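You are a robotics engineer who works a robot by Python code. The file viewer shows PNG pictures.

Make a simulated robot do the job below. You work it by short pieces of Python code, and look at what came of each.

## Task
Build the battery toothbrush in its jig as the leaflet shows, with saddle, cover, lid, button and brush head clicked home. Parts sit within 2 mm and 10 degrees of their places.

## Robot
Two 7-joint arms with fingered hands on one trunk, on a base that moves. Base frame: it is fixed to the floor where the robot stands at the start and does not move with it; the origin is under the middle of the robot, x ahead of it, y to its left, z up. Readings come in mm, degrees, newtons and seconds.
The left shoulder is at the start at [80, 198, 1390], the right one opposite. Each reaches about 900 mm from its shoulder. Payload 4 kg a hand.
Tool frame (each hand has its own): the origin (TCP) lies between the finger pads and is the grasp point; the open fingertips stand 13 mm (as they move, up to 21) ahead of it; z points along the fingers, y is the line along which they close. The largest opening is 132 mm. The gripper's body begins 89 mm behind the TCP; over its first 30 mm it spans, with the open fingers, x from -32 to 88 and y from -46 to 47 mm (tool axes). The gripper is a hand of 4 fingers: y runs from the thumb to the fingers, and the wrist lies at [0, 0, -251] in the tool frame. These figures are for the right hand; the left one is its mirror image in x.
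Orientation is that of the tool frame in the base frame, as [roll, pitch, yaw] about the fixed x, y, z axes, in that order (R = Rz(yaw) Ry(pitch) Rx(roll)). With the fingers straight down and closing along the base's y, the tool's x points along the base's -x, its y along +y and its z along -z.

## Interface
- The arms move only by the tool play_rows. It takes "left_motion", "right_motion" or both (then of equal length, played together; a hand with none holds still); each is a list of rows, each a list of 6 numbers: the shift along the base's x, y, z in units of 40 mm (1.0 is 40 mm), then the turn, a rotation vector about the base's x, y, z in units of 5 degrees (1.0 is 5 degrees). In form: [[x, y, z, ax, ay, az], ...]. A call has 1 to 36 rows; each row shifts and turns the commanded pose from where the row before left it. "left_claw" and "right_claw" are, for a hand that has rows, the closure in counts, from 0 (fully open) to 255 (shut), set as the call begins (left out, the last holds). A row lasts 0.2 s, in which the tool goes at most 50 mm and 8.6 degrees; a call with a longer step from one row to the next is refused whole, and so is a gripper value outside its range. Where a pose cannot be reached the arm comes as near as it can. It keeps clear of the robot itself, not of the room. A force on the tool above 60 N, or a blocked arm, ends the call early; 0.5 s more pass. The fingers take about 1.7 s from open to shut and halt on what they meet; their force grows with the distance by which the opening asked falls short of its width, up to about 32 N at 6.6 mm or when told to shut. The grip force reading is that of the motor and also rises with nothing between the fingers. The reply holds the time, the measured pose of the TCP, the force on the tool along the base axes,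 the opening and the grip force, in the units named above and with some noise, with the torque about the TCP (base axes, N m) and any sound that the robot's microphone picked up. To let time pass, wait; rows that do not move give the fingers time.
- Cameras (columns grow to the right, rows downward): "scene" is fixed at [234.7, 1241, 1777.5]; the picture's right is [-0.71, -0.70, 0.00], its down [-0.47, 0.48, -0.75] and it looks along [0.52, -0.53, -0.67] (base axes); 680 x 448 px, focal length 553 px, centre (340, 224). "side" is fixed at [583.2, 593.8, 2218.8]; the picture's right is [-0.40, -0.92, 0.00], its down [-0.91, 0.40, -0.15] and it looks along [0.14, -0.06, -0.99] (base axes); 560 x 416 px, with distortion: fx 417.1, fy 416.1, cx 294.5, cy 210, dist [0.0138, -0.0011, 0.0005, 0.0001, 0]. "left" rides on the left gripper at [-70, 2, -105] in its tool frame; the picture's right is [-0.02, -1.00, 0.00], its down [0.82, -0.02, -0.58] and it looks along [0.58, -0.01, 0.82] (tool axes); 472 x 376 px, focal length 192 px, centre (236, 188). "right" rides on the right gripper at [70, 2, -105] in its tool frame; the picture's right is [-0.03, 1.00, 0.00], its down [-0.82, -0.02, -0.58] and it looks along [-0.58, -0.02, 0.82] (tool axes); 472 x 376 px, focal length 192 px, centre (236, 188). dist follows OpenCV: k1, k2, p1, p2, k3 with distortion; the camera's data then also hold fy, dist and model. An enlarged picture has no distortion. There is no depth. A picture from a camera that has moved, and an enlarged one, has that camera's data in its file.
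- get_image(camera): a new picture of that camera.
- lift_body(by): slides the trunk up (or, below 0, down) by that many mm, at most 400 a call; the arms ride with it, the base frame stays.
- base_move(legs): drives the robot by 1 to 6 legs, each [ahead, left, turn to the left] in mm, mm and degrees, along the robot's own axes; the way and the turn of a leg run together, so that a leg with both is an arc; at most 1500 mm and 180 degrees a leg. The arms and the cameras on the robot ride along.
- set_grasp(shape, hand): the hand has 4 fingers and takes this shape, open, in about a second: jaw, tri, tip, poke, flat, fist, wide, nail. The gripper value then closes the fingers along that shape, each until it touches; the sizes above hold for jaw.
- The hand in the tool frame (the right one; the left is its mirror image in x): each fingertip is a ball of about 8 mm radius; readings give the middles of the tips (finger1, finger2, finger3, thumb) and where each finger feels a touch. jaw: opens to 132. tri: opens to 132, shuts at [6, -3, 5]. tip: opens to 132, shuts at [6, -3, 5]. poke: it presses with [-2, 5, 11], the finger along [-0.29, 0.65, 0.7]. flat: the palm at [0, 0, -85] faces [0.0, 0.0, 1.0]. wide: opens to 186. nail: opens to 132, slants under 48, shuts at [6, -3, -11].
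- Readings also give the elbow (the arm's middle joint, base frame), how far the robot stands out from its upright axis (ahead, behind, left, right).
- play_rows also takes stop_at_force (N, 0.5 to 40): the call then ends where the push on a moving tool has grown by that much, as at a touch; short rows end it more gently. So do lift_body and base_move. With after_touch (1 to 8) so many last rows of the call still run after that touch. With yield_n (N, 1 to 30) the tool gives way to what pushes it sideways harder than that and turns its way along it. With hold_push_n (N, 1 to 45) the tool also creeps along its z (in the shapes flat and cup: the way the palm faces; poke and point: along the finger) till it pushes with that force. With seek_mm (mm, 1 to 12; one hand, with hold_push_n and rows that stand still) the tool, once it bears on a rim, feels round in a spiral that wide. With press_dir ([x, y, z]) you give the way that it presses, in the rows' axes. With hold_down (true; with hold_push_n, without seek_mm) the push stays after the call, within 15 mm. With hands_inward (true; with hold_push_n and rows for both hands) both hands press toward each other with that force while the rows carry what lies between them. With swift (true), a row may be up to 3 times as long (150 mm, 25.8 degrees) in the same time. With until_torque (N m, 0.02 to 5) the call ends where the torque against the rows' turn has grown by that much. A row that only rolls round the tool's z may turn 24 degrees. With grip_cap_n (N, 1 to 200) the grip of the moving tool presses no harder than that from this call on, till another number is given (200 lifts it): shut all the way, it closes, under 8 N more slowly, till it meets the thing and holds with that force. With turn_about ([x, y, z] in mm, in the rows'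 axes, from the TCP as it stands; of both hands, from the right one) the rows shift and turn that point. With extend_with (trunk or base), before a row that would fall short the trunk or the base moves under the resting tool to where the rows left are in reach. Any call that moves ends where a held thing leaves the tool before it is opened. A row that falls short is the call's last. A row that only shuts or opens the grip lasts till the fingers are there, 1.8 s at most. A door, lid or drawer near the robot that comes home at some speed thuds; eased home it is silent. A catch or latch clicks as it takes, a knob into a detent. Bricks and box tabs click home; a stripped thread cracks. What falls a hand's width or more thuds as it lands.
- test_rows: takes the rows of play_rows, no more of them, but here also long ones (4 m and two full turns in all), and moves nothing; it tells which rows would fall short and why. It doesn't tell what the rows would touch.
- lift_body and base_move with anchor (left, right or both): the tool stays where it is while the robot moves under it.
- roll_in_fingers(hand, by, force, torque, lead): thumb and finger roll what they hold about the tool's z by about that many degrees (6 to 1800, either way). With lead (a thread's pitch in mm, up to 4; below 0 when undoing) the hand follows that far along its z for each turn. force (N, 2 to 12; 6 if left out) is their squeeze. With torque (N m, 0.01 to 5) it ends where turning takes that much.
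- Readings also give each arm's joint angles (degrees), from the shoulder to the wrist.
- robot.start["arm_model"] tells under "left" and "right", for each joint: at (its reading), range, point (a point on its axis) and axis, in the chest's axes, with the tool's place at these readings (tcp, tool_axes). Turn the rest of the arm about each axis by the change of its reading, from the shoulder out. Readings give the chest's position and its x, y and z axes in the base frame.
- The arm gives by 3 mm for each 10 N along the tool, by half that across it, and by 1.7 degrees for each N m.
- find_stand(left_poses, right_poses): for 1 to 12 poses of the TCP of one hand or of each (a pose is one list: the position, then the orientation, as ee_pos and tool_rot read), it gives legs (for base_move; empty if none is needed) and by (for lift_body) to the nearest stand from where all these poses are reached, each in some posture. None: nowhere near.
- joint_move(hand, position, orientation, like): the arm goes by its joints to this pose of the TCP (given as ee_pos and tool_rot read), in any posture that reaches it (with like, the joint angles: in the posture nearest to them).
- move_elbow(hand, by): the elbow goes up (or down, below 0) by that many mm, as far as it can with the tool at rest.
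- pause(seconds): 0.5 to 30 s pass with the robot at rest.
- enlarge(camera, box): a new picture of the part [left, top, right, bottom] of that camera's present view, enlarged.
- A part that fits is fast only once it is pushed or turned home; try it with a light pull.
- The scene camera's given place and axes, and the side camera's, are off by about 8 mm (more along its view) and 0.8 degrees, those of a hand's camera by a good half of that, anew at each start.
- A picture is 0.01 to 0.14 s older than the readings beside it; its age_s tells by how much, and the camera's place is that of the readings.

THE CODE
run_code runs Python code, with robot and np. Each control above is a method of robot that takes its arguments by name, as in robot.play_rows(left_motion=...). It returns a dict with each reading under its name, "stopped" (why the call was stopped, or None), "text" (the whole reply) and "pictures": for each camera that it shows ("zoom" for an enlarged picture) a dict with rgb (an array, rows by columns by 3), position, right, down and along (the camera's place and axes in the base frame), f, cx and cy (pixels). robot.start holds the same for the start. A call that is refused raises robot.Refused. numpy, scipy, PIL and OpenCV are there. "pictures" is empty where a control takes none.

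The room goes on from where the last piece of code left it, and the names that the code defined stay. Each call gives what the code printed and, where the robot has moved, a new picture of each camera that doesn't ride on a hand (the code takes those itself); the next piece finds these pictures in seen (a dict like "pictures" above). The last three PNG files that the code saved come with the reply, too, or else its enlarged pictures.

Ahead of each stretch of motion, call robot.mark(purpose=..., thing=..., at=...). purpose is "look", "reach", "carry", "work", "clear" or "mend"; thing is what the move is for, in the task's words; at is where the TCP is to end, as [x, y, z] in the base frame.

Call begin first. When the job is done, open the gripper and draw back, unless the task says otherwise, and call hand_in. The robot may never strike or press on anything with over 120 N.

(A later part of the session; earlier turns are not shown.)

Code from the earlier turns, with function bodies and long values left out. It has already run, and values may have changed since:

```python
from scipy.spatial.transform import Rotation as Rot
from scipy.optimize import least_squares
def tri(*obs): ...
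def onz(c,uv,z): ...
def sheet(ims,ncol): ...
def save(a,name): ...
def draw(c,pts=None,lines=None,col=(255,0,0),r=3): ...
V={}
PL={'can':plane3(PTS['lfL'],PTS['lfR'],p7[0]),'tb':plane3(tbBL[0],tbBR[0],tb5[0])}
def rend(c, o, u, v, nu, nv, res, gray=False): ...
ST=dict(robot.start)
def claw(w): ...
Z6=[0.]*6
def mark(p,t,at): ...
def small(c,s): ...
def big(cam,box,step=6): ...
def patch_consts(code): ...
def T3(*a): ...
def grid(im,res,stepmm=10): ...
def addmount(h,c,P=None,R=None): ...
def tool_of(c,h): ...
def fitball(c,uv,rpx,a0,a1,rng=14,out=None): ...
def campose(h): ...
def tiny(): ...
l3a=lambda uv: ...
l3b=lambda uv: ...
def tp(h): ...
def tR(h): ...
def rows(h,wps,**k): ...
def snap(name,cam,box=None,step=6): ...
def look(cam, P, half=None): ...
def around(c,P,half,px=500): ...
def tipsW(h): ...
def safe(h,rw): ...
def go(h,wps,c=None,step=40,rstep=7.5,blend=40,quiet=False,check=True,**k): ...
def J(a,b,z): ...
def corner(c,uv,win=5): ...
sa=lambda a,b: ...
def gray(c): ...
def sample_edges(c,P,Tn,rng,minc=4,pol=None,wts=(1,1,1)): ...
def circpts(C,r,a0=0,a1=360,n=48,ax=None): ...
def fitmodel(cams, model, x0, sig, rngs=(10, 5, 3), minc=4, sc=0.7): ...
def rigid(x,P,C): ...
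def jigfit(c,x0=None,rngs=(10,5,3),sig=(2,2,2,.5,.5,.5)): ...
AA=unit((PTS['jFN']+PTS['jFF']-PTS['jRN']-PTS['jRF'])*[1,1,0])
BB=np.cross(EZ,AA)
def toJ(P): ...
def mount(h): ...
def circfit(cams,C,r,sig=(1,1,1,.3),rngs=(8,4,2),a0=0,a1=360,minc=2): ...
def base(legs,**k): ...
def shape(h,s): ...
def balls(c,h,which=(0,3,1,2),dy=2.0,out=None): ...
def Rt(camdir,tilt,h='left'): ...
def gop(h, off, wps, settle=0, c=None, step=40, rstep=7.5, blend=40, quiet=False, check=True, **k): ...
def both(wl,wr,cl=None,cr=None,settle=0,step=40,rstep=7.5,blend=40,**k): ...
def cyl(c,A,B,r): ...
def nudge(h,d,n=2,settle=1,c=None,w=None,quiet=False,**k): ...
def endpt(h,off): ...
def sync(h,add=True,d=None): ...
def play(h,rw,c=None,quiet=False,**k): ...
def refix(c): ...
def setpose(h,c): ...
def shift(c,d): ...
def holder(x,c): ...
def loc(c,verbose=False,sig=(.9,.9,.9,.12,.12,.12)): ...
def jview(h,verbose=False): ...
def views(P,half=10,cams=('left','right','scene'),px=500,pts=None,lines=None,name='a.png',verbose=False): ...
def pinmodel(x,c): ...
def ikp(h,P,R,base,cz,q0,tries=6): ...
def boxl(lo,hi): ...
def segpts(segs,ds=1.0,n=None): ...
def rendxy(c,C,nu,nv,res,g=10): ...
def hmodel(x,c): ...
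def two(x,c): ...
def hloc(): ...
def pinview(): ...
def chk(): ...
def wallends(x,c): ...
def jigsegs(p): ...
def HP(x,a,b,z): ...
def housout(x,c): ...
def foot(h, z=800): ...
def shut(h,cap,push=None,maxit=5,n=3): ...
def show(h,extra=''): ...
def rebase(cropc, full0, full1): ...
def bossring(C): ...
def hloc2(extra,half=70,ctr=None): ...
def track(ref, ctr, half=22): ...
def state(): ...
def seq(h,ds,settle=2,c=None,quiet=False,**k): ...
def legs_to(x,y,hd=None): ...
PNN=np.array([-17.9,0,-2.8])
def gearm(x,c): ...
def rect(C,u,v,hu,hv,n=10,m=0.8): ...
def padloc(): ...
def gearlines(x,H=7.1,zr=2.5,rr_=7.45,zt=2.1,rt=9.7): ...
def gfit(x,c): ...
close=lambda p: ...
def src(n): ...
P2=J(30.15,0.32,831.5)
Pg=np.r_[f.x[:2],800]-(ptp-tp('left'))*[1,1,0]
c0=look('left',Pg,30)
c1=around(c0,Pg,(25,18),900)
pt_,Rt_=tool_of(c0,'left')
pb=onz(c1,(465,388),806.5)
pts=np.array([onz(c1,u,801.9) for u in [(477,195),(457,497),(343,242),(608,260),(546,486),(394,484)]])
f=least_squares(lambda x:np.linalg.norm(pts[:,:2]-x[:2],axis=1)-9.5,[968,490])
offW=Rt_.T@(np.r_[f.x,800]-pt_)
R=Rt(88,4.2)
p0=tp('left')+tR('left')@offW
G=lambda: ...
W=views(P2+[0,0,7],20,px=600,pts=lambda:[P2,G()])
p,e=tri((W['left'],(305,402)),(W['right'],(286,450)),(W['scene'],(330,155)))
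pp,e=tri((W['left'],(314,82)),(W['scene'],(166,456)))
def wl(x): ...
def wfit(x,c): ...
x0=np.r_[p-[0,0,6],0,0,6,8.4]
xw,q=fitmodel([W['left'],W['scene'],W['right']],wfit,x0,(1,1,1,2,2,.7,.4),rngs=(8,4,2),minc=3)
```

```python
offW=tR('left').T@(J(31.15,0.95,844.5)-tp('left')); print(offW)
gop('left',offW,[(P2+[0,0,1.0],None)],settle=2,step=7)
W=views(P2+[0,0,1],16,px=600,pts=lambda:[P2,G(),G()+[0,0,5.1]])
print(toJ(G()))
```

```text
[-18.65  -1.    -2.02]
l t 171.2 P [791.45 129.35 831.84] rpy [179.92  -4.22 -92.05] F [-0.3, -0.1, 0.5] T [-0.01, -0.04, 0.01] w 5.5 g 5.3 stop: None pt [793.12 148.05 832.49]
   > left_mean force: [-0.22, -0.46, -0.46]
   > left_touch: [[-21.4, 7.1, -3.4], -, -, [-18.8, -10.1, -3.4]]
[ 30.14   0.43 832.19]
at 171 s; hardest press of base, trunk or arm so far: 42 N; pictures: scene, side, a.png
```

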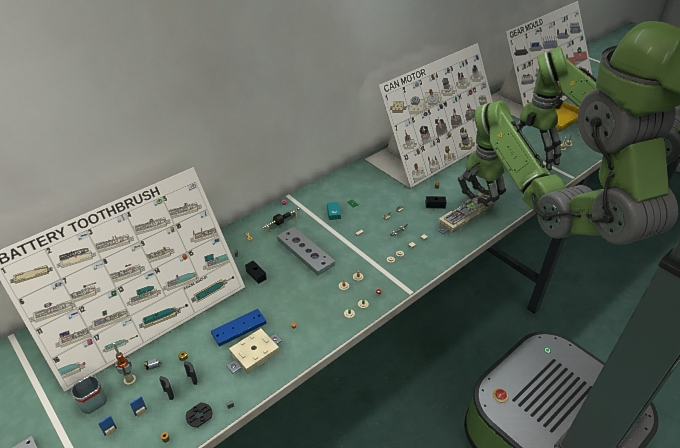

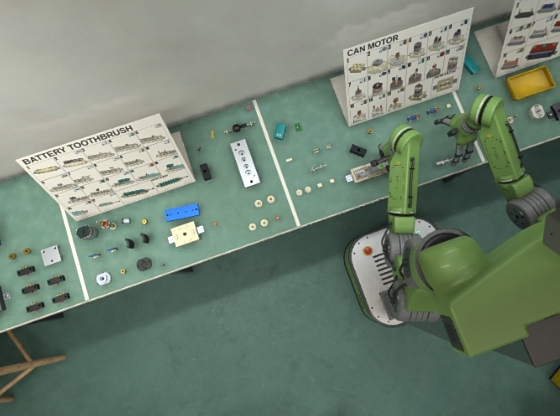

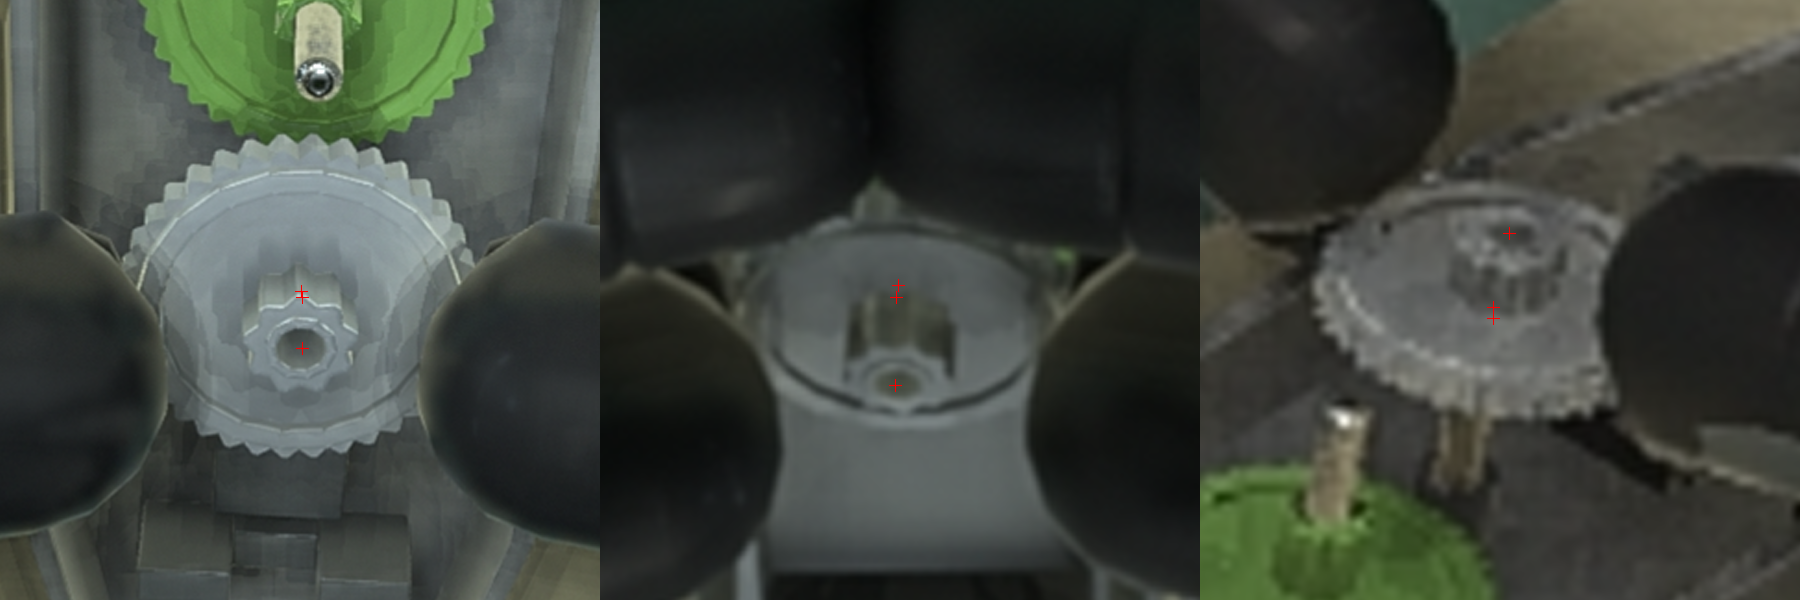

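```python
r=seq('left',[[0,0,-1.0]]*3+[[0,0,-1.5]]*3,settle=1,stop_at_force=2.5)
if not r['stopped']:
    mark('clear','white gear',tp('left'))
    play('left',[Z6]*4,c=claw(22))
W=views(P2+[0,0,-7],22,px=600,pts=lambda:[P2,J(30.2,0.35,820.7+5.1)])
```

```text
l t 173.1 P [791.34 129.47 824.16] rpy [179.92  -4.25 -91.97] F [-1.3, 0.4, -0.8] T [-0.03, -0.01, 0.01] w 5.6 g 5.3 stop: None 
   > left_touch: [[-20.4, 8.5, -2.3], -, -, [-19.9, -10.9, -3.1]]
l t 175.0 P [791.27 129.65 824.3 ] rpy [179.92  -4.25 -91.97] F [-0.3, 0.7, 1.0] T [0.0, -0.02, 0.0] w 21.4 g 0.1 stop: None 
   > left_mean force: [-0.08, -0.05, 0.02]
at 175 s; hardest press of base, trunk or arm so far: 42 N; pictures: scene, side, a.png
```

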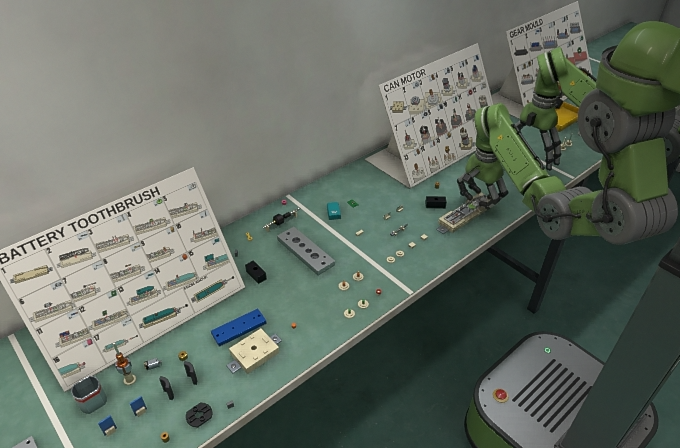

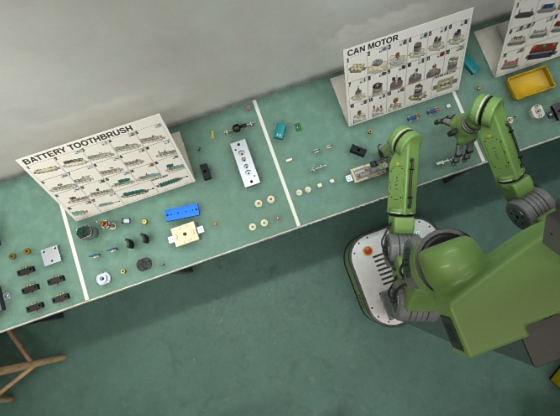

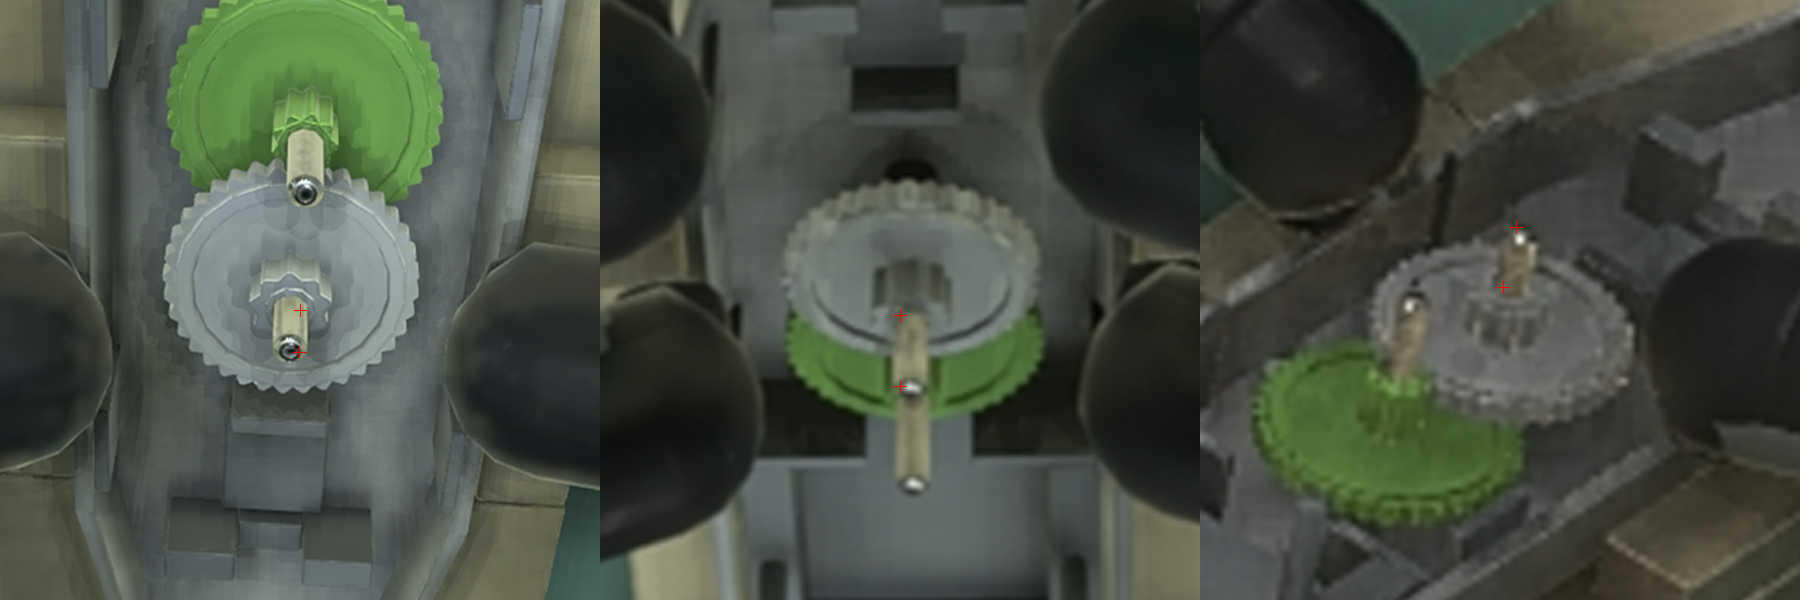

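```python
V['L12']=W['left_full']; V['R12']=W['right_full']
M=np.array([985,1035,808.])
cs=look('scene',M); ca=look('side',M); V['Sm']=ca; V['Cm']=cs
save(sheet([around(cs,M,30,700),around(ca,M,30,700)],2),'a.png')
save(rendxy(V['SA'],(960,1000,800),1400,1200,0.3,20),'b.png')
p=PL['tb']; 
def leaf(cx,cy,w=700,h=560,res=0.06):
    P=p['o']+210*p['u']+140*p['v']+(cx-850)*.25*p['u']-(cy-580)*.25*p['v']
    cc=look('scene',P,45)
    return rend(cc,P,p['u'],p['v'],w,h,res)
save(sheet([leaf(205,485,res=.07),leaf(320,355,res=.03),leaf(430,490,res=.07),leaf(800,490,res=.07)],2),'c.png')
```

```text
at 175 s; hardest press of base, trunk or arm so far: 42 N; pictures: a.png, b.png, c.png
```

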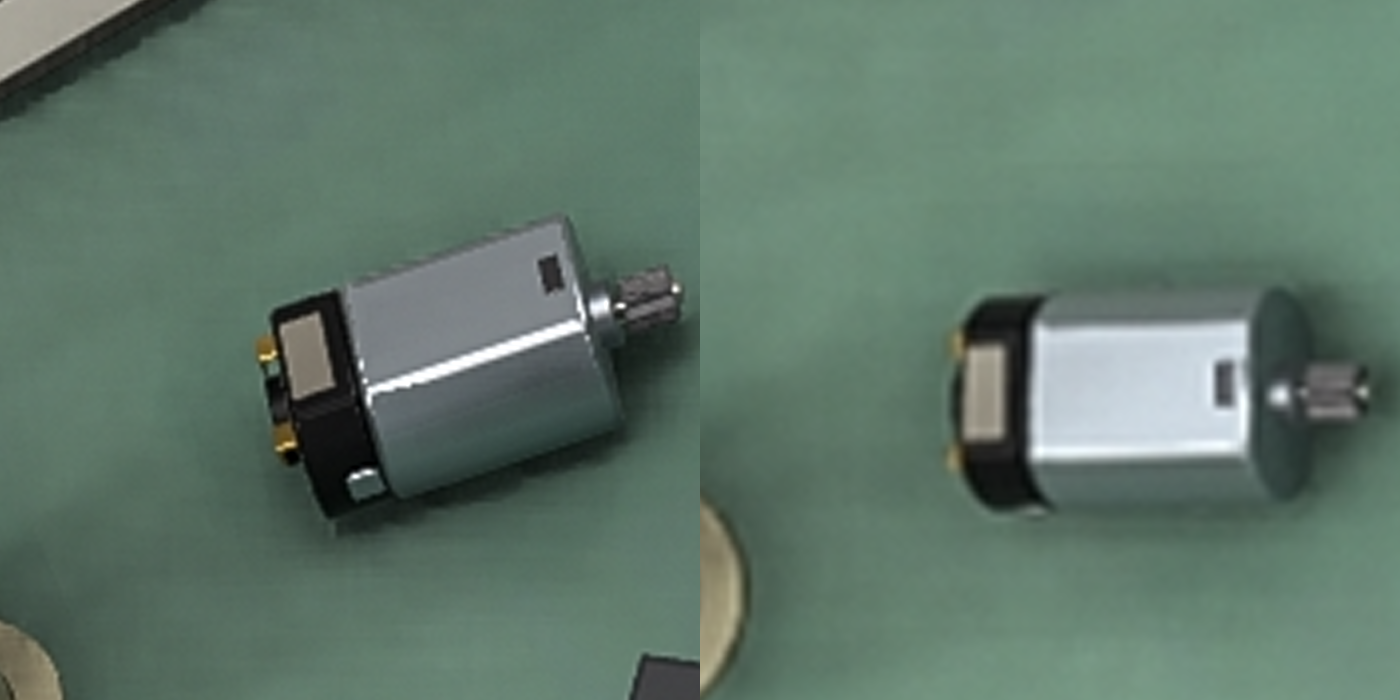

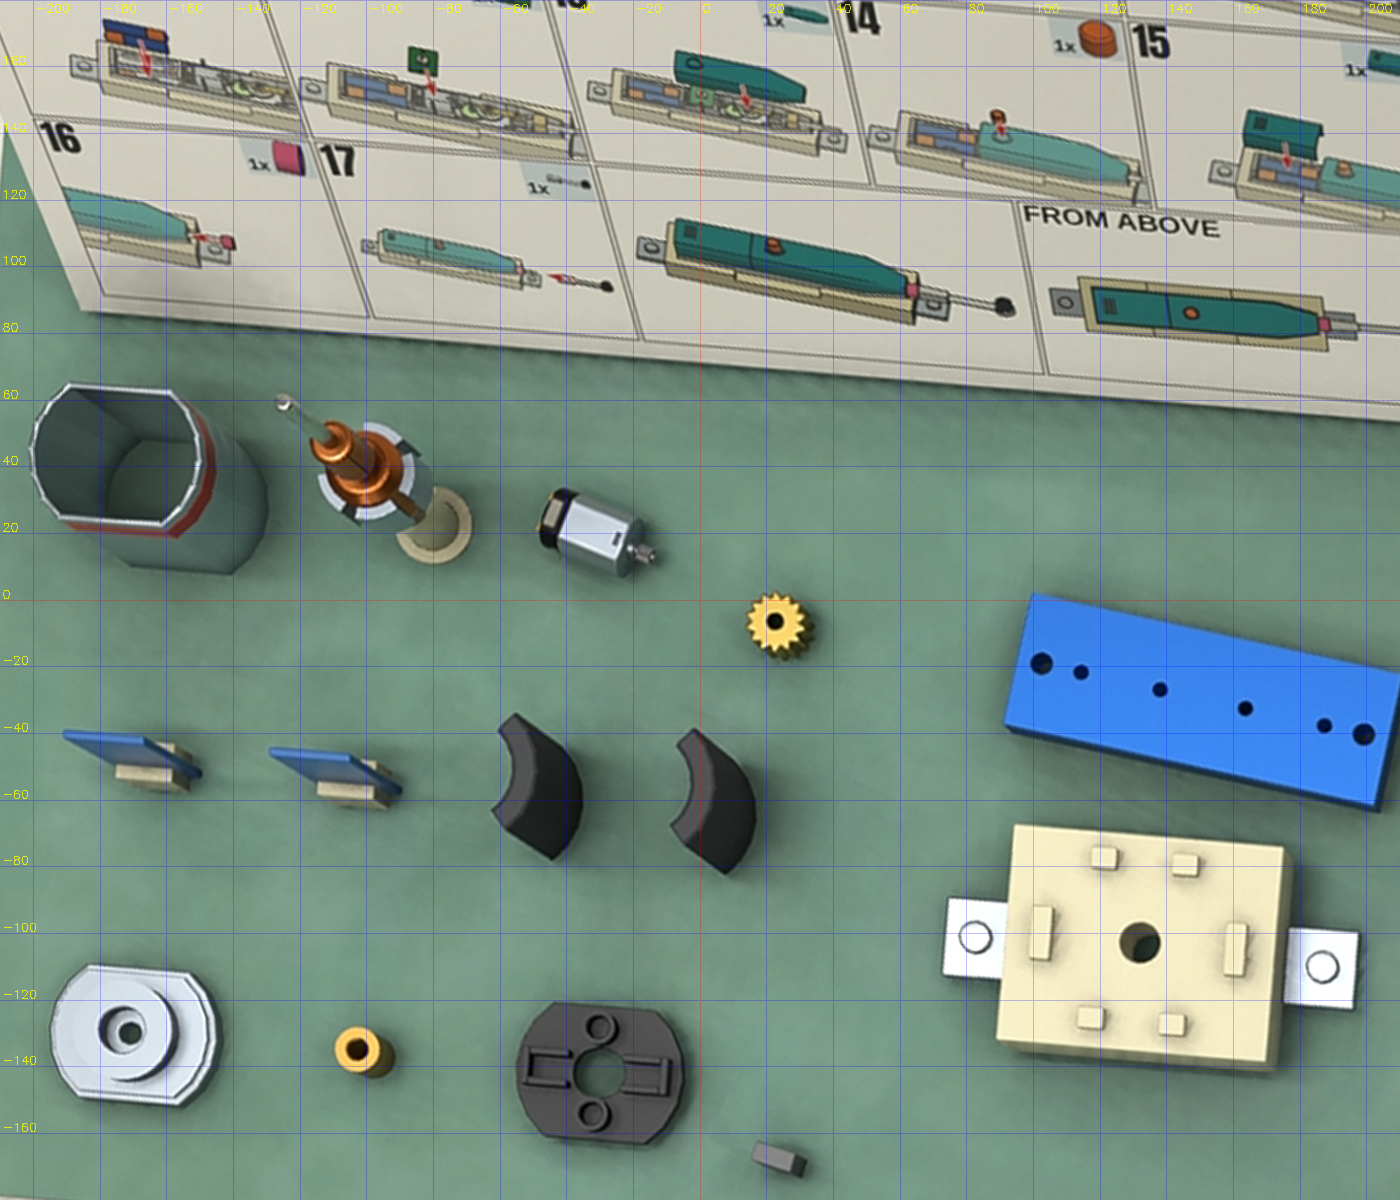

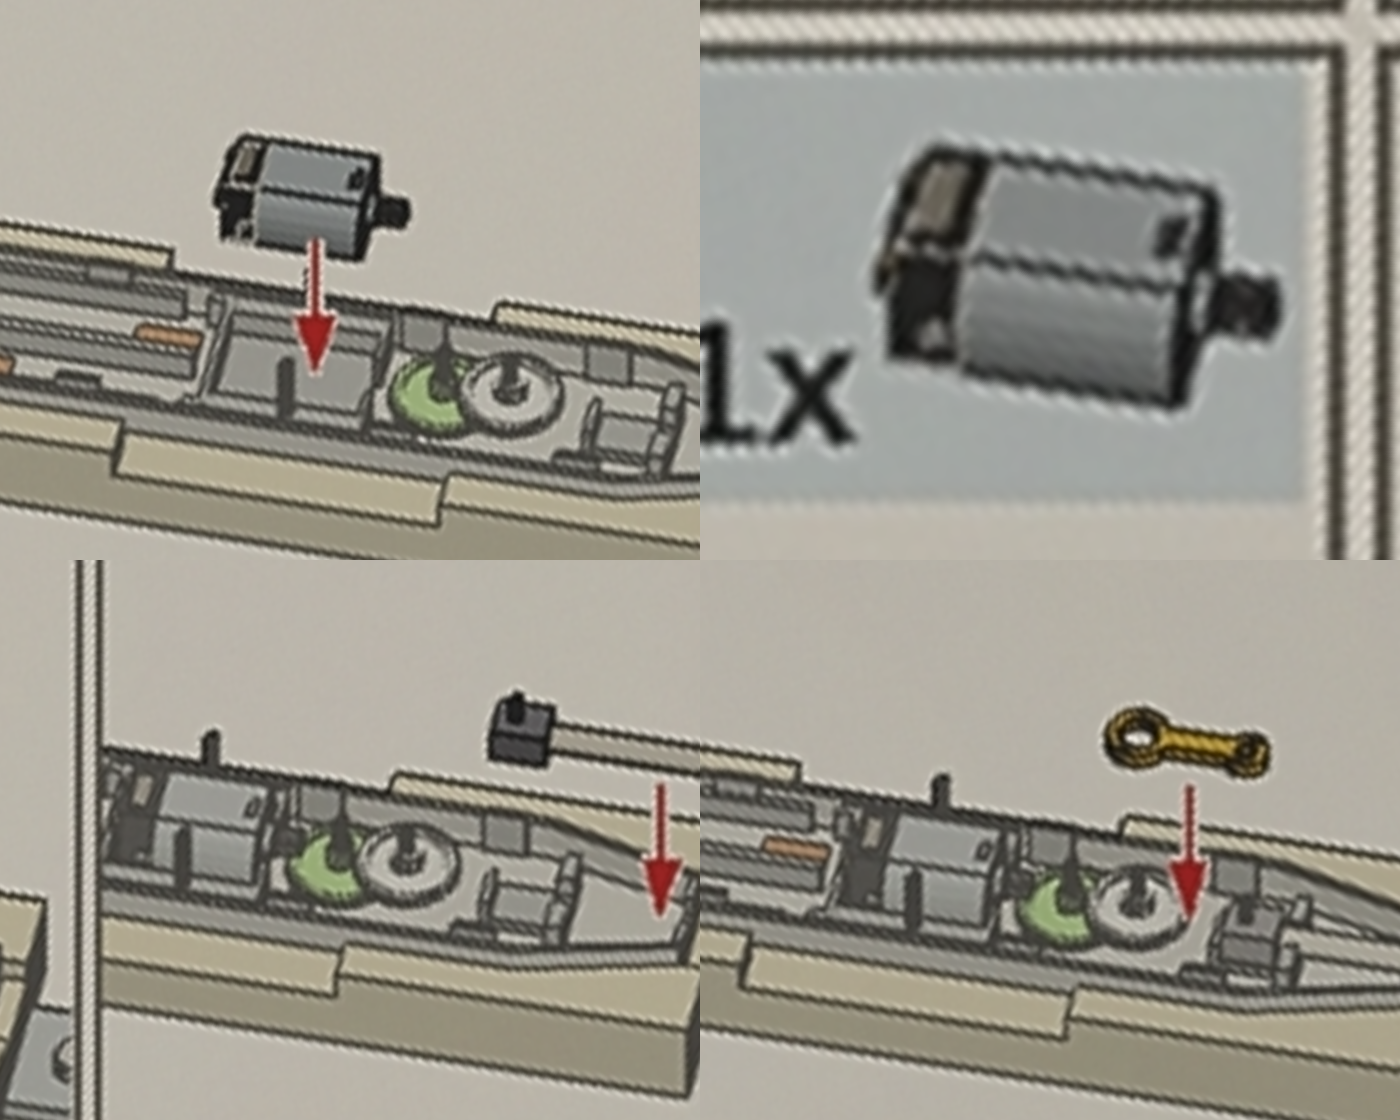

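```python
cL=jview('left'); cR=jview('right'); cS=look('scene',J(-12,0,820),45); cT=look('side',J(-12,0,820),45)
V['L12']=cL; V['R12']=cR
def rj(c,a,b,z,nu,nv,res,g=5): return grid(rend(c,J(a,b,z),AA,BB,nu,nv,res),res,g)
print(toJ(cL['position']),toJ(cR['position']),toJ(cS['position']),toJ(cT['position']))
save(sheet([rj(cL,-15,0,822.2,900,700,0.06),rj(cR,-15,0,822.2,900,700,0.06),rj(cS,-15,0,822.2,900,700,0.06),rj(cT,-15,0,822.2,900,700,0.06)],2),'a.png')
```

```text
[-28.19  -3.27 924.51] [ 308.68  -10.91 1013.24] [-1008.19  -632.12  1770.7 ] [-395.35 -241.36 2215.8 ]
at 175 s; hardest press of base, trunk or arm so far: 42 N; pictures: a.png
```

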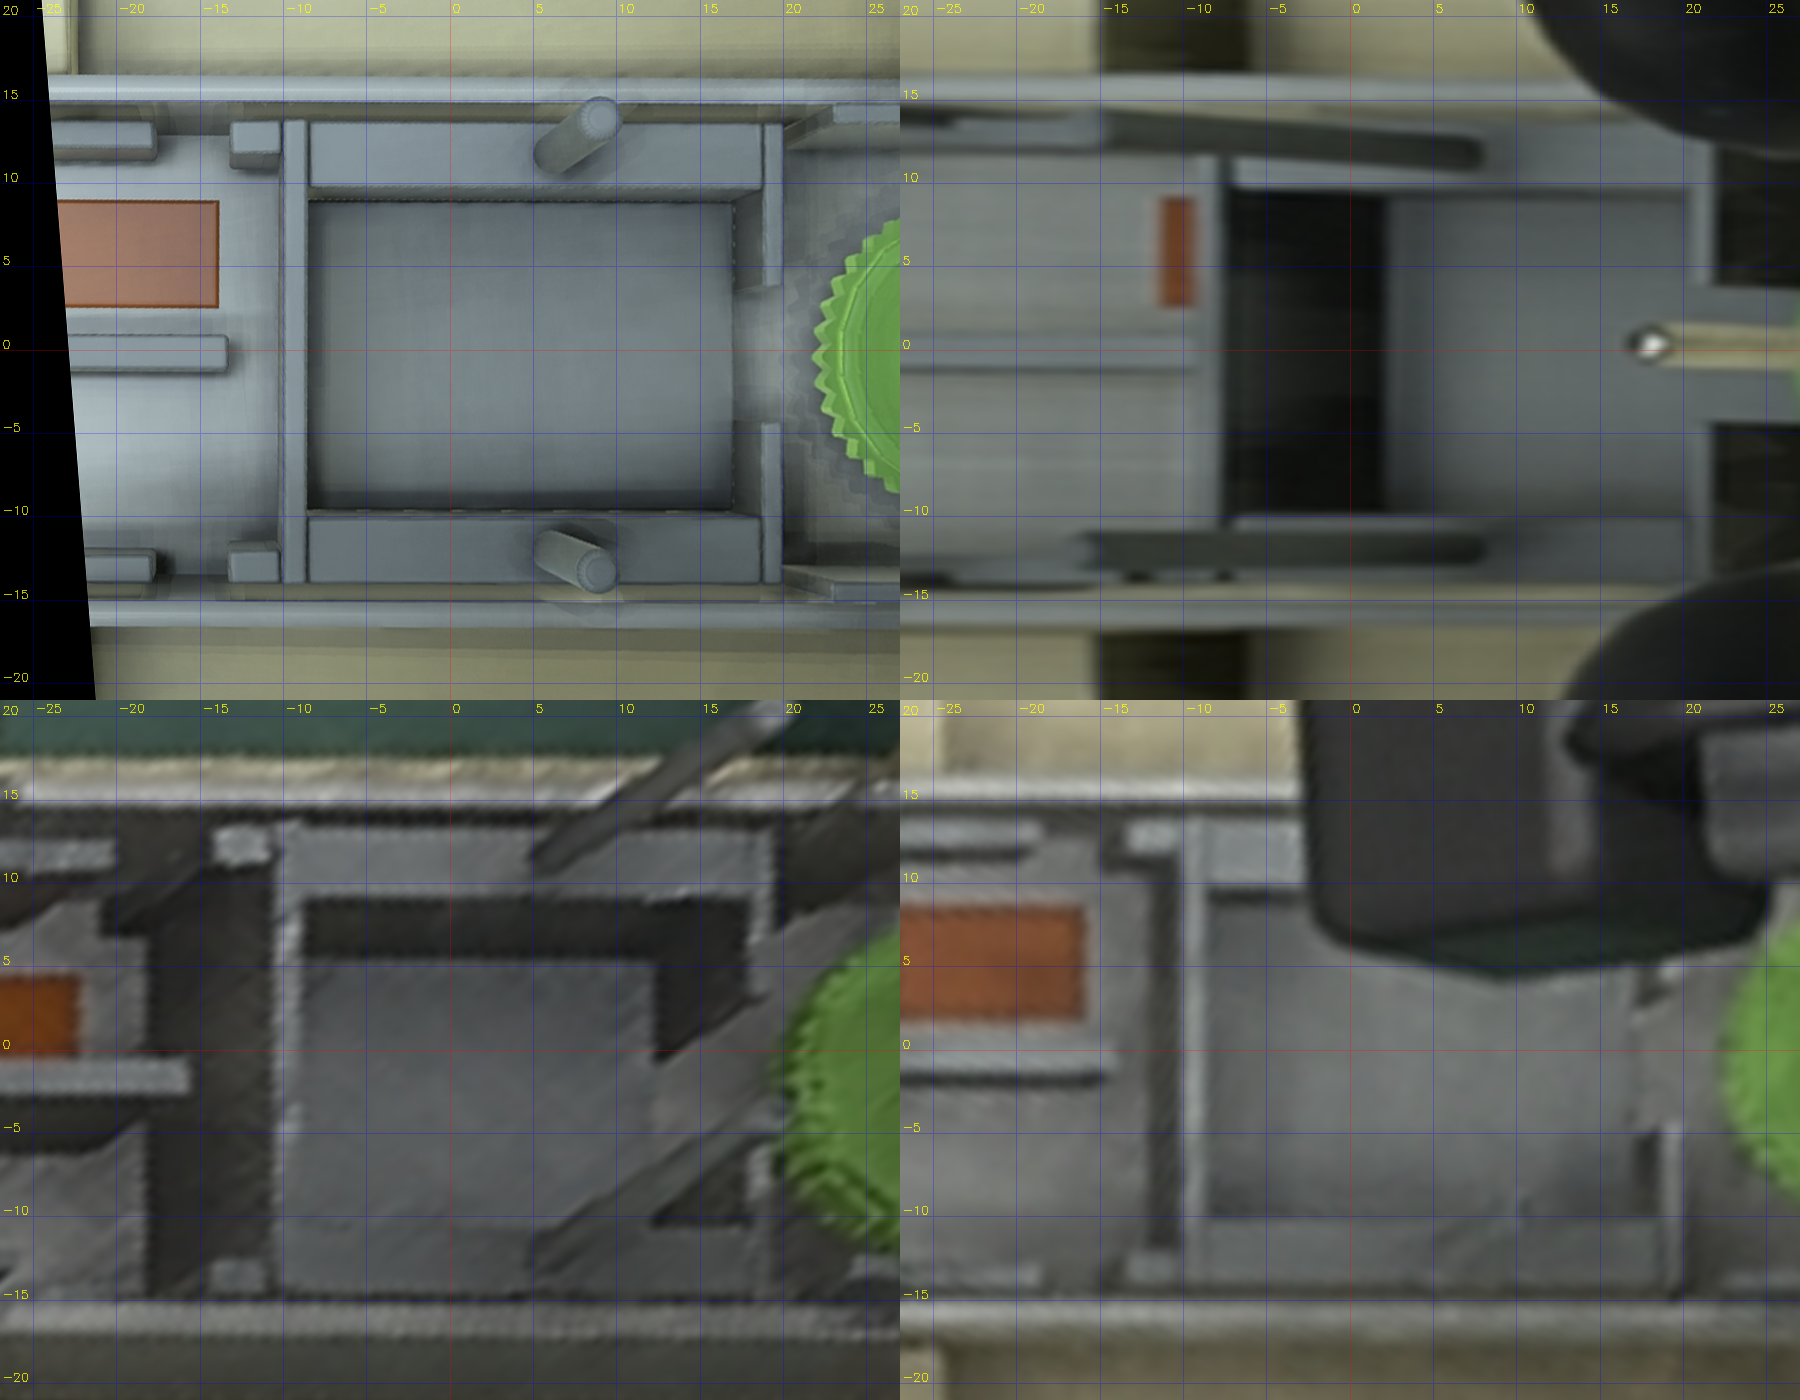

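```python
A0=np.array([983,1070,835.])
cs=look('scene',A0,70); ca=look('side',A0,70); V['Sm']=ca; V['Cm']=cs
Wm={'s':around(cs,A0,70,900),'t':around(ca,A0,70,900)}
save(sheet([Wm['s'],Wm['t']],2),'a.png')
```

```text
at 175 s; hardest press of base, trunk or arm so far: 42 N; pictures: a.png
```

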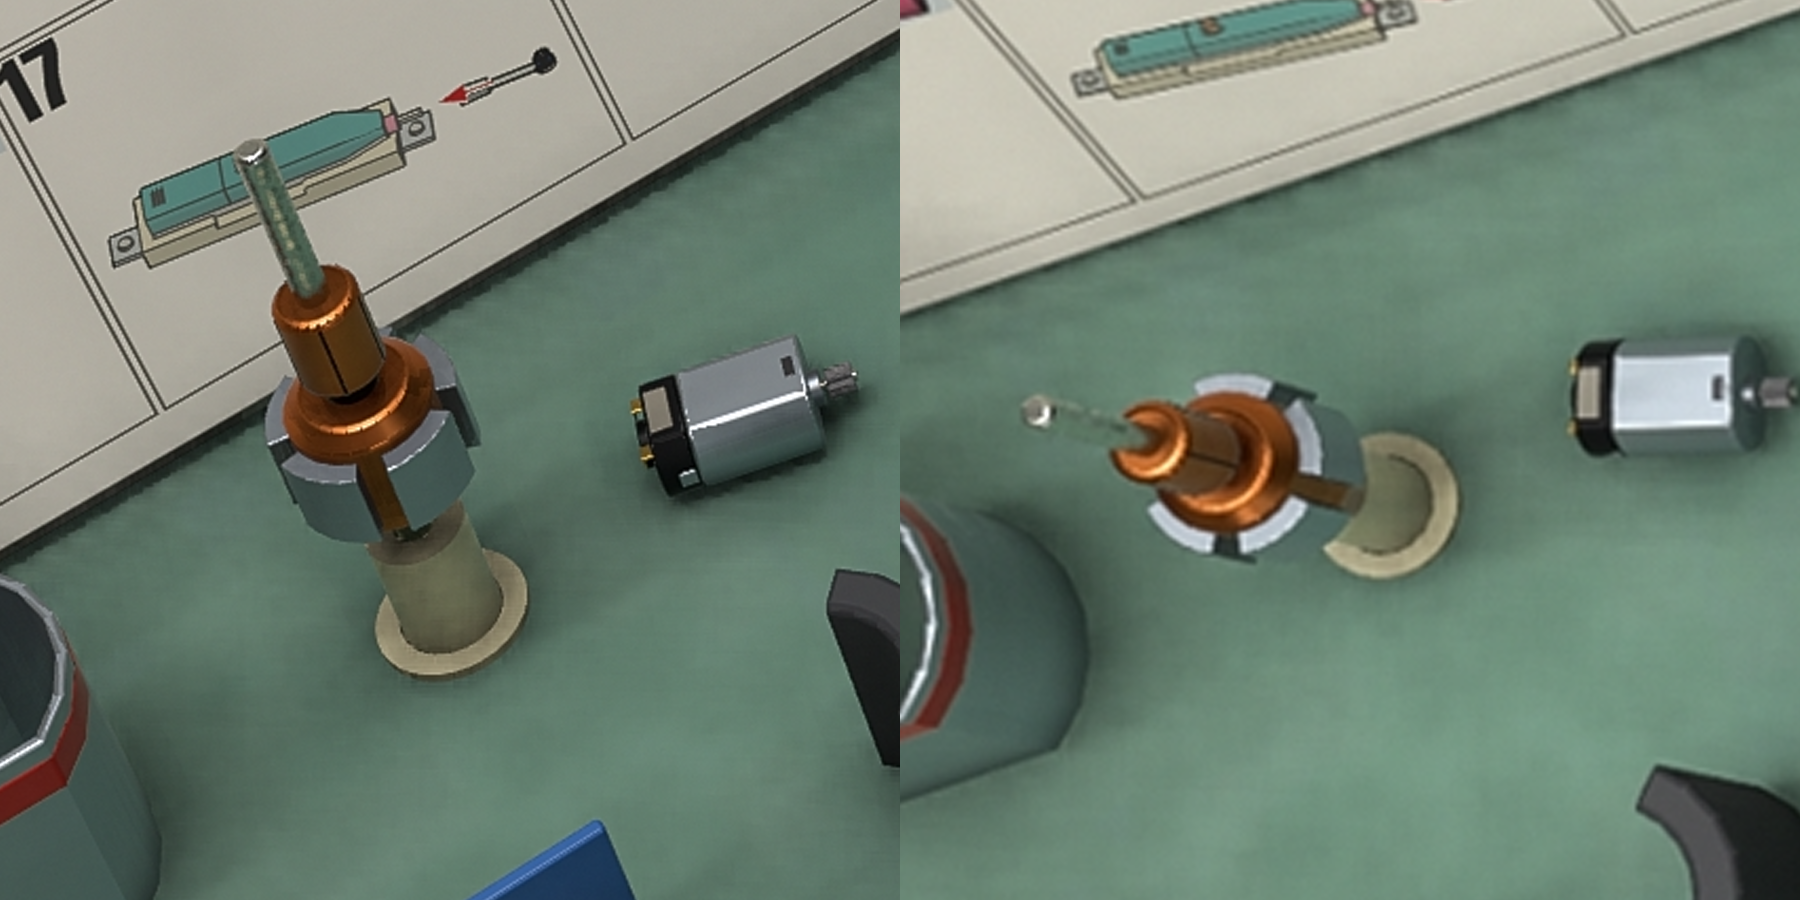

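```python
def TM(u,v): return tri((Wm['s'],u),(Wm['t'],v))
print('shaft top',TM((250,152),(137,410)))
print('comm top',TM((313,293),(252,438)))
print('core top corner',TM((383,468),(408,497)),TM((359,483),(340,534)))
print('core bottom',TM((410,528),(462,510)))
print('stand',onz(Wm['s'],(452,610),802),onz(Wm['t'],(486,505),802))
print('magnet corner',TM((836,570),(758,767)))
print('motor hole',TM((788,365),(819,387)),'label',TM((658,410),(688,391)),'pinion',TM((856,378),(897,391)))
Wn={'s':around(V['CA'],M,30,900),'t':around(V['SA'],M,30,900)}
save(sheet([rendxy(cs,(982,1030,814.5),900,900,0.06,5),rendxy(ca,(982,1030,814.5),900,900,0.06,5)],2),'a.png')
```

```text
shaft top (array([ 982.51, 1079.4 ,  921.01]), [0.19, 0.19])
comm top (array([ 982.64, 1078.92,  885.33]), [0.17, 0.17])
core top corner (array([ 979.26, 1078.35,  841.51]), [2.93, 2.93]) (array([ 973.97, 1084.97,  850.93]), [0.95, 0.95])
core bottom (array([ 979.14, 1077.8 ,  824.6 ]), [3.55, 3.55])
stand [ 981.82 1079.16  802.  ] [ 981.91 1079.13  802.  ]
magnet corner (array([ 915.46, 1041.33,  842.98]), [0.15, 0.15])
motor hole (array([ 974.37, 1020.23,  814.82]), [0.07, 0.07]) label (array([ 982.26, 1039.33,  814.32]), [0.22, 0.22]) pinion (array([ 971.14, 1011.88,  805.9 ]), [0.1, 0.1])
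at 175 s; hardest press of base, trunk or arm so far: 42 N; pictures: a.png
```

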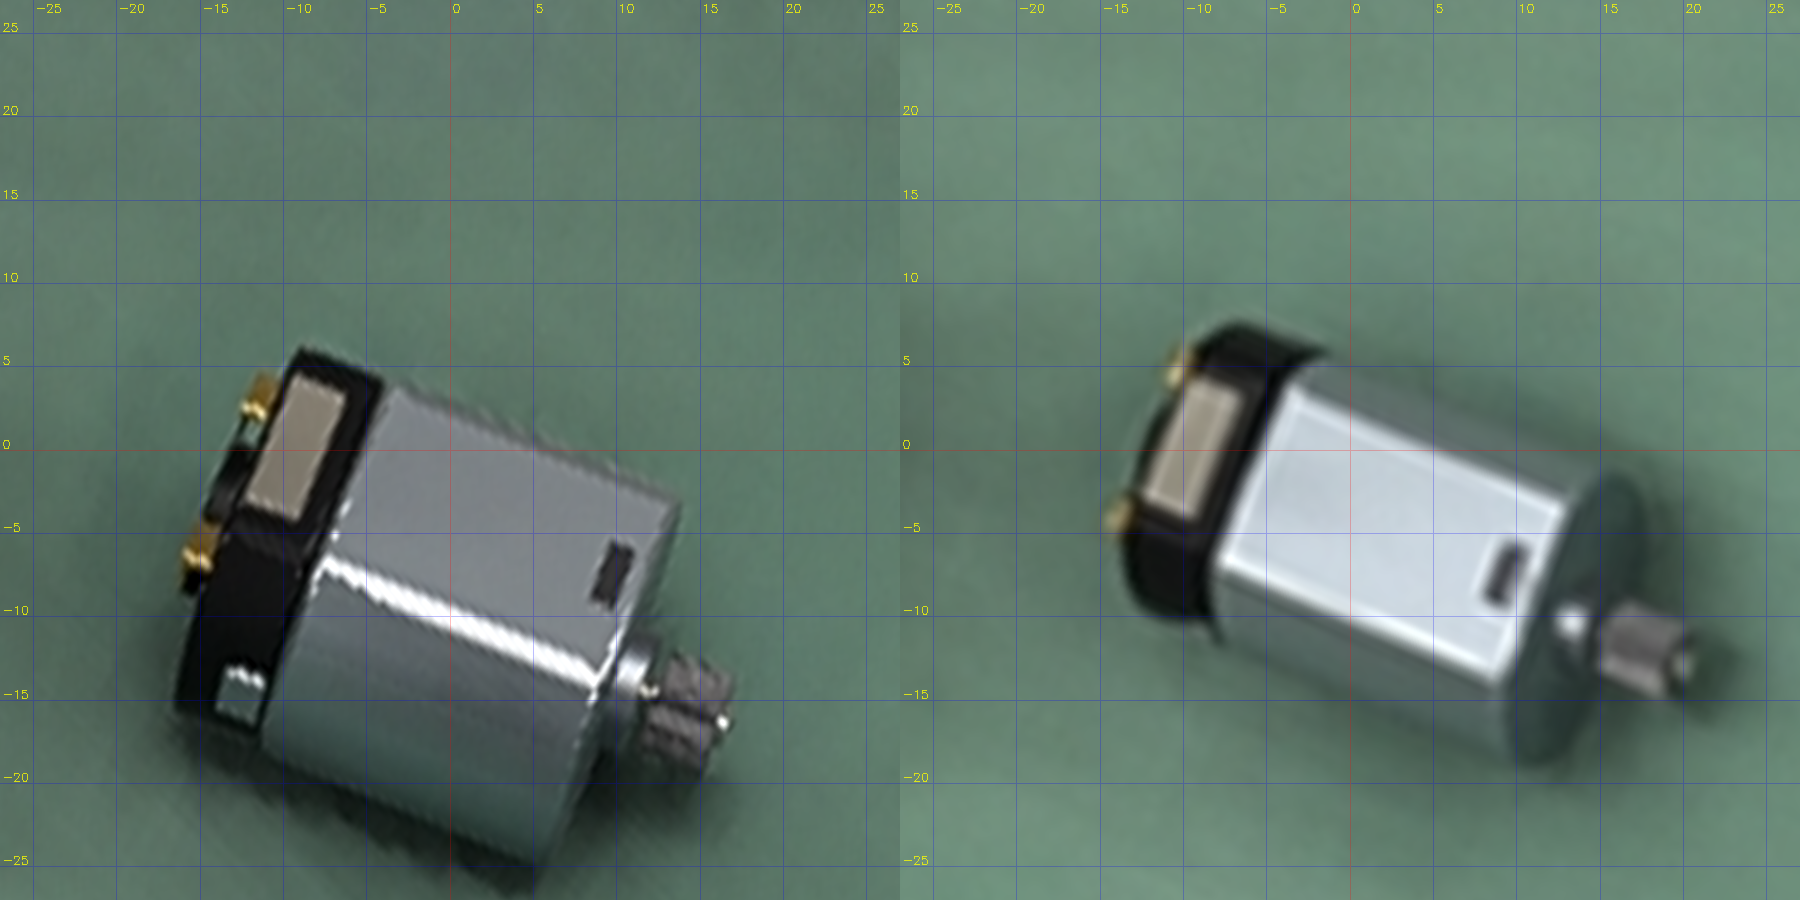

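```python
c=look('right',tp('left')+[0,0,60],140); c=rebase(c,c,c) if False else c
R=tR('left'); o=tp('left')+R@np.array([17.9,0,-50])
im=grid(rend(c,o,R[:,1],-R[:,2],1100,900,0.18),0.18,10)
save(im,'a.png'); print(ST['left_fingertips'])
```

```text
[[-17.4, 19.2, -11.4], [18.1, 18.9, -11.5], [18.0, -19.1, -10.9], [-18.0, -18.6, -10.9]]
at 175 s; hardest press of base, trunk or arm so far: 42 N; pictures: a.png
```

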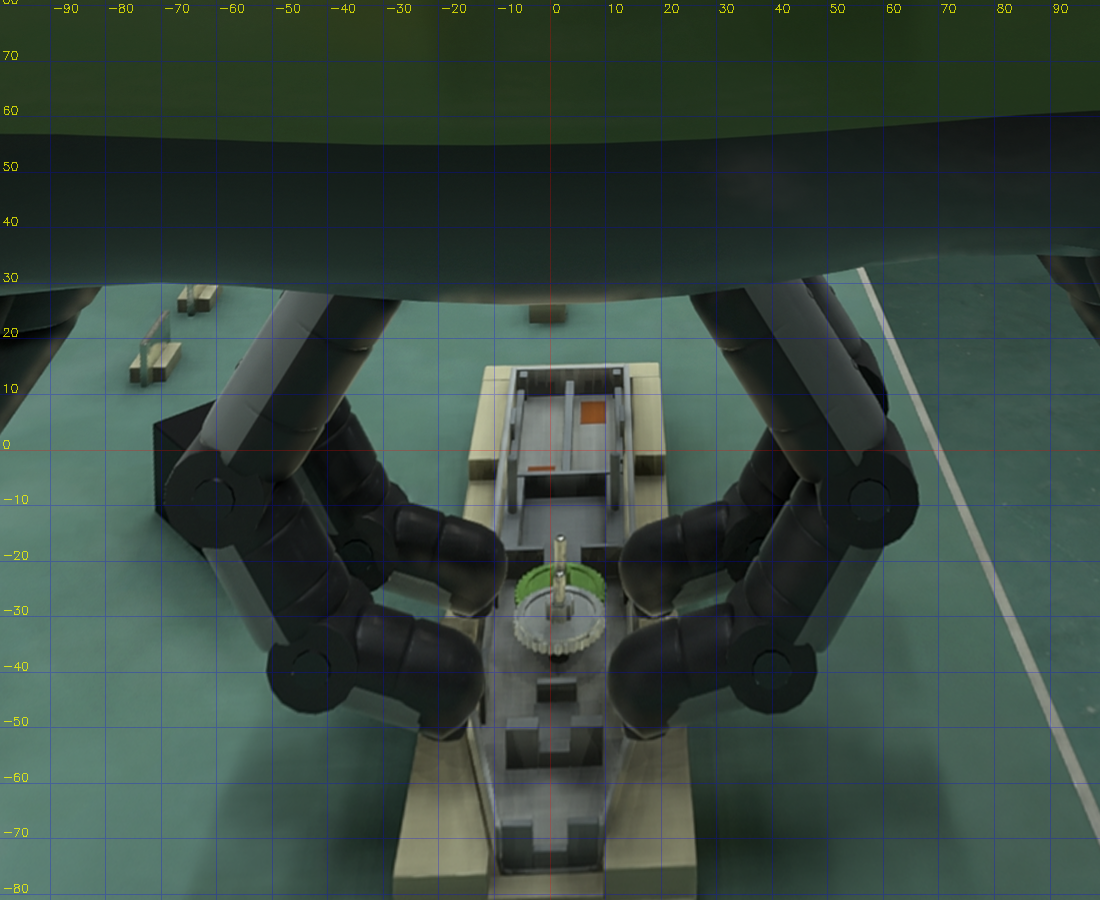

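```python
def handpts(yb,yi=None,h='left',grip=-1):
    # surface points of the nail-shaped hand; yb: ball centre of the pair at x=grip*17.9, yi: of the other pair
    out=[]; th=np.linspace(0,2*np.pi,20,endpoint=False)
    u=np.random.RandomState(0).randn(300,3); u/=np.linalg.norm(u,axis=1)[:,None]
    for sx in (-1,1):
        y0=yb if sx==grip or yi is None else yi
        for sy in (-1,1):
            b=np.array([17.9*sx,sy*y0,-11]); out.append(b+8*u)
            ch=[(y0,-11,8,8),(y0+6,-12.5,8,8.5),(y0+20.5,-16,8,10.5),(y0+37,-47,8.7,10.5),(24,-95,9,10.5)]
            for k in range(len(ch)-1):
                for s in np.linspace(0,1,9):
                    y,z,r,w=np.array(ch[k])*(1-s)+np.array(ch[k+1])*s
                    for xx,rr in ((-w,r*(.5 if k==0 else .9)),(0,r),(w,r*(.5 if k==0 else .9))):
                        out.append(np.c_[np.full(20,17.9*sx+xx),sy*(y+rr*np.cos(th)),z+rr*np.sin(th)])
            out.append(np.array([[17.9*sx+dx,sy*(y0+dy),-2.8] for dx,dy in((-4,-5.3),(0,-5.3),(4,-5.3),(-6,-2.6),(6,-2.6),(-7.5,0),(7.5,0))]))
    s=-1 if h=='left' else 1
    g=np.array([[s*x,y,z] for x in np.linspace(-35,88,25) for y in np.linspace(-47,47,15) for z in(-89,-104,-120)]); out.append(g)
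    g=np.array([[48*np.cos(t),48*np.sin(t),z] for t in th for z in np.arange(-130,-300,-15)]); out.append(g)
    return np.vstack(out)
def dcyl(P,c,r,z0,z1):
    dr=np.linalg.norm(P[:,:2]-np.array(c)[:2],axis=1)-r; dz=np.maximum(z0-P[:,2],P[:,2]-z1)
    return np.where((dr<0)&(dz<0),np.maximum(dr,dz),np.hypot(np.maximum(dr,0),np.maximum(dz,0))).min()
def dbox(P,lo,hi):
    d=np.maximum(np.array(lo)-P,P-np.array(hi)); return np.where((d<0).all(1),d.max(1),np.linalg.norm(np.maximum(d,0),axis=1)).min()
AX=np.array([982.4,1079.2,0])
ring=lambda r,z:list(circpts(AX+[0,0,z],r,0,360,40)[0])
MG=[onz(Wm['t'],u,843) for u in [(758,767),(737,807)]]; print(MG)
save(sheet([draw(Wm[k],MG,[ring(14,840),ring(14,858),ring(8,824),ring(11.3,802)]) for k in 'st'],2),'a.png')
print(PL['tb'])
def Rm(cd,tilt,roll,h='left'):
    a=np.radians(cd); return Rot.from_rotvec(np.radians(roll)*np.array([np.cos(a),np.sin(a),0])).as_matrix()@Rt(cd,tilt,h)
ma=np.array([np.cos(np.radians(247.1)),np.sin(np.radians(247.1)),0]); MF=np.array([973.45,1018.95,807.2])
n=np.cross(PL['tb']['u'],PL['tb']['v'])
for tilt in (15,20,25):
  for roll in (0,-5,-8):
    R=Rm(247.1,tilt,roll); P=(handpts(19)-PNN)@R.T+MF-3*ma+[0,0,-1]
    print(tilt,roll,R[:,2].round(2),'core %.1f stand %.1f shaft %.1f mag %.1f %.1f leaf %.1f bench %.1f'%(dcyl(P,AX,14,840,865),dcyl(P,AX,8,800,826),dcyl(P,AX,6.5,860,921),dbox(P,(880,1033,800),(916,1052,843)),dbox(P,(878,980,800),(912,998,843)),((P-PL['tb']['o'])@n).min(),P[:,2].min()-800))
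```

```text
[array([ 915.34, 1041.22,  843.  ]), array([ 910.89, 1046.34,  843.  ])]
{'o': array([1043.  , 1180.96,  807.33]), 'u': array([-0.09, -1.  ,  0.  ]), 'v': array([ 0.5 , -0.04,  0.86]), 'n': array([-0.86,  0.08,  0.5 ])}
15 0 [ 0.1   0.24 -0.97] core 8.1 stand 6.7 shaft 20.8 mag -1.0 24.6 leaf 8.1 bench 4.3
15 -5 [ 0.02  0.27 -0.96] core 6.0 stand 6.4 shaft 20.9 mag 3.0 25.8 leaf 4.7 bench 2.6
15 -8 [-0.02  0.29 -0.96] core 4.9 stand 6.3 shaft 20.8 mag 5.9 26.5 leaf 1.2 bench 1.6
20 0 [ 0.13  0.32 -0.94] core 7.6 stand 7.8 shaft 27.4 mag -1.3 20.4 leaf 10.4 bench 3.6
20 -5 [ 0.06  0.35 -0.94] core 6.2 stand 7.5 shaft 24.5 mag 1.6 21.9 leaf 6.8 bench 2.0
20 -8 [ 0.01  0.37 -0.93] core 5.5 stand 7.4 shaft 22.4 mag 4.6 22.8 leaf 3.5 bench 1.0
25 0 [ 0.16  0.39 -0.91] core 8.3 stand 9.2 shaft 26.7 mag 0.6 16.1 leaf 12.2 bench 3.0
25 -5 [ 0.09  0.42 -0.9 ] core 7.1 stand 8.9 shaft 24.4 mag 2.3 17.7 leaf 8.7 bench 1.4
25 -8 [ 0.05  0.44 -0.9 ] core 6.4 stand 8.8 shaft 22.9 mag 4.2 18.9 leaf 5.6 bench 0.4
at 175 s; hardest press of base, trunk or arm so far: 42 N; pictures: a.png
```

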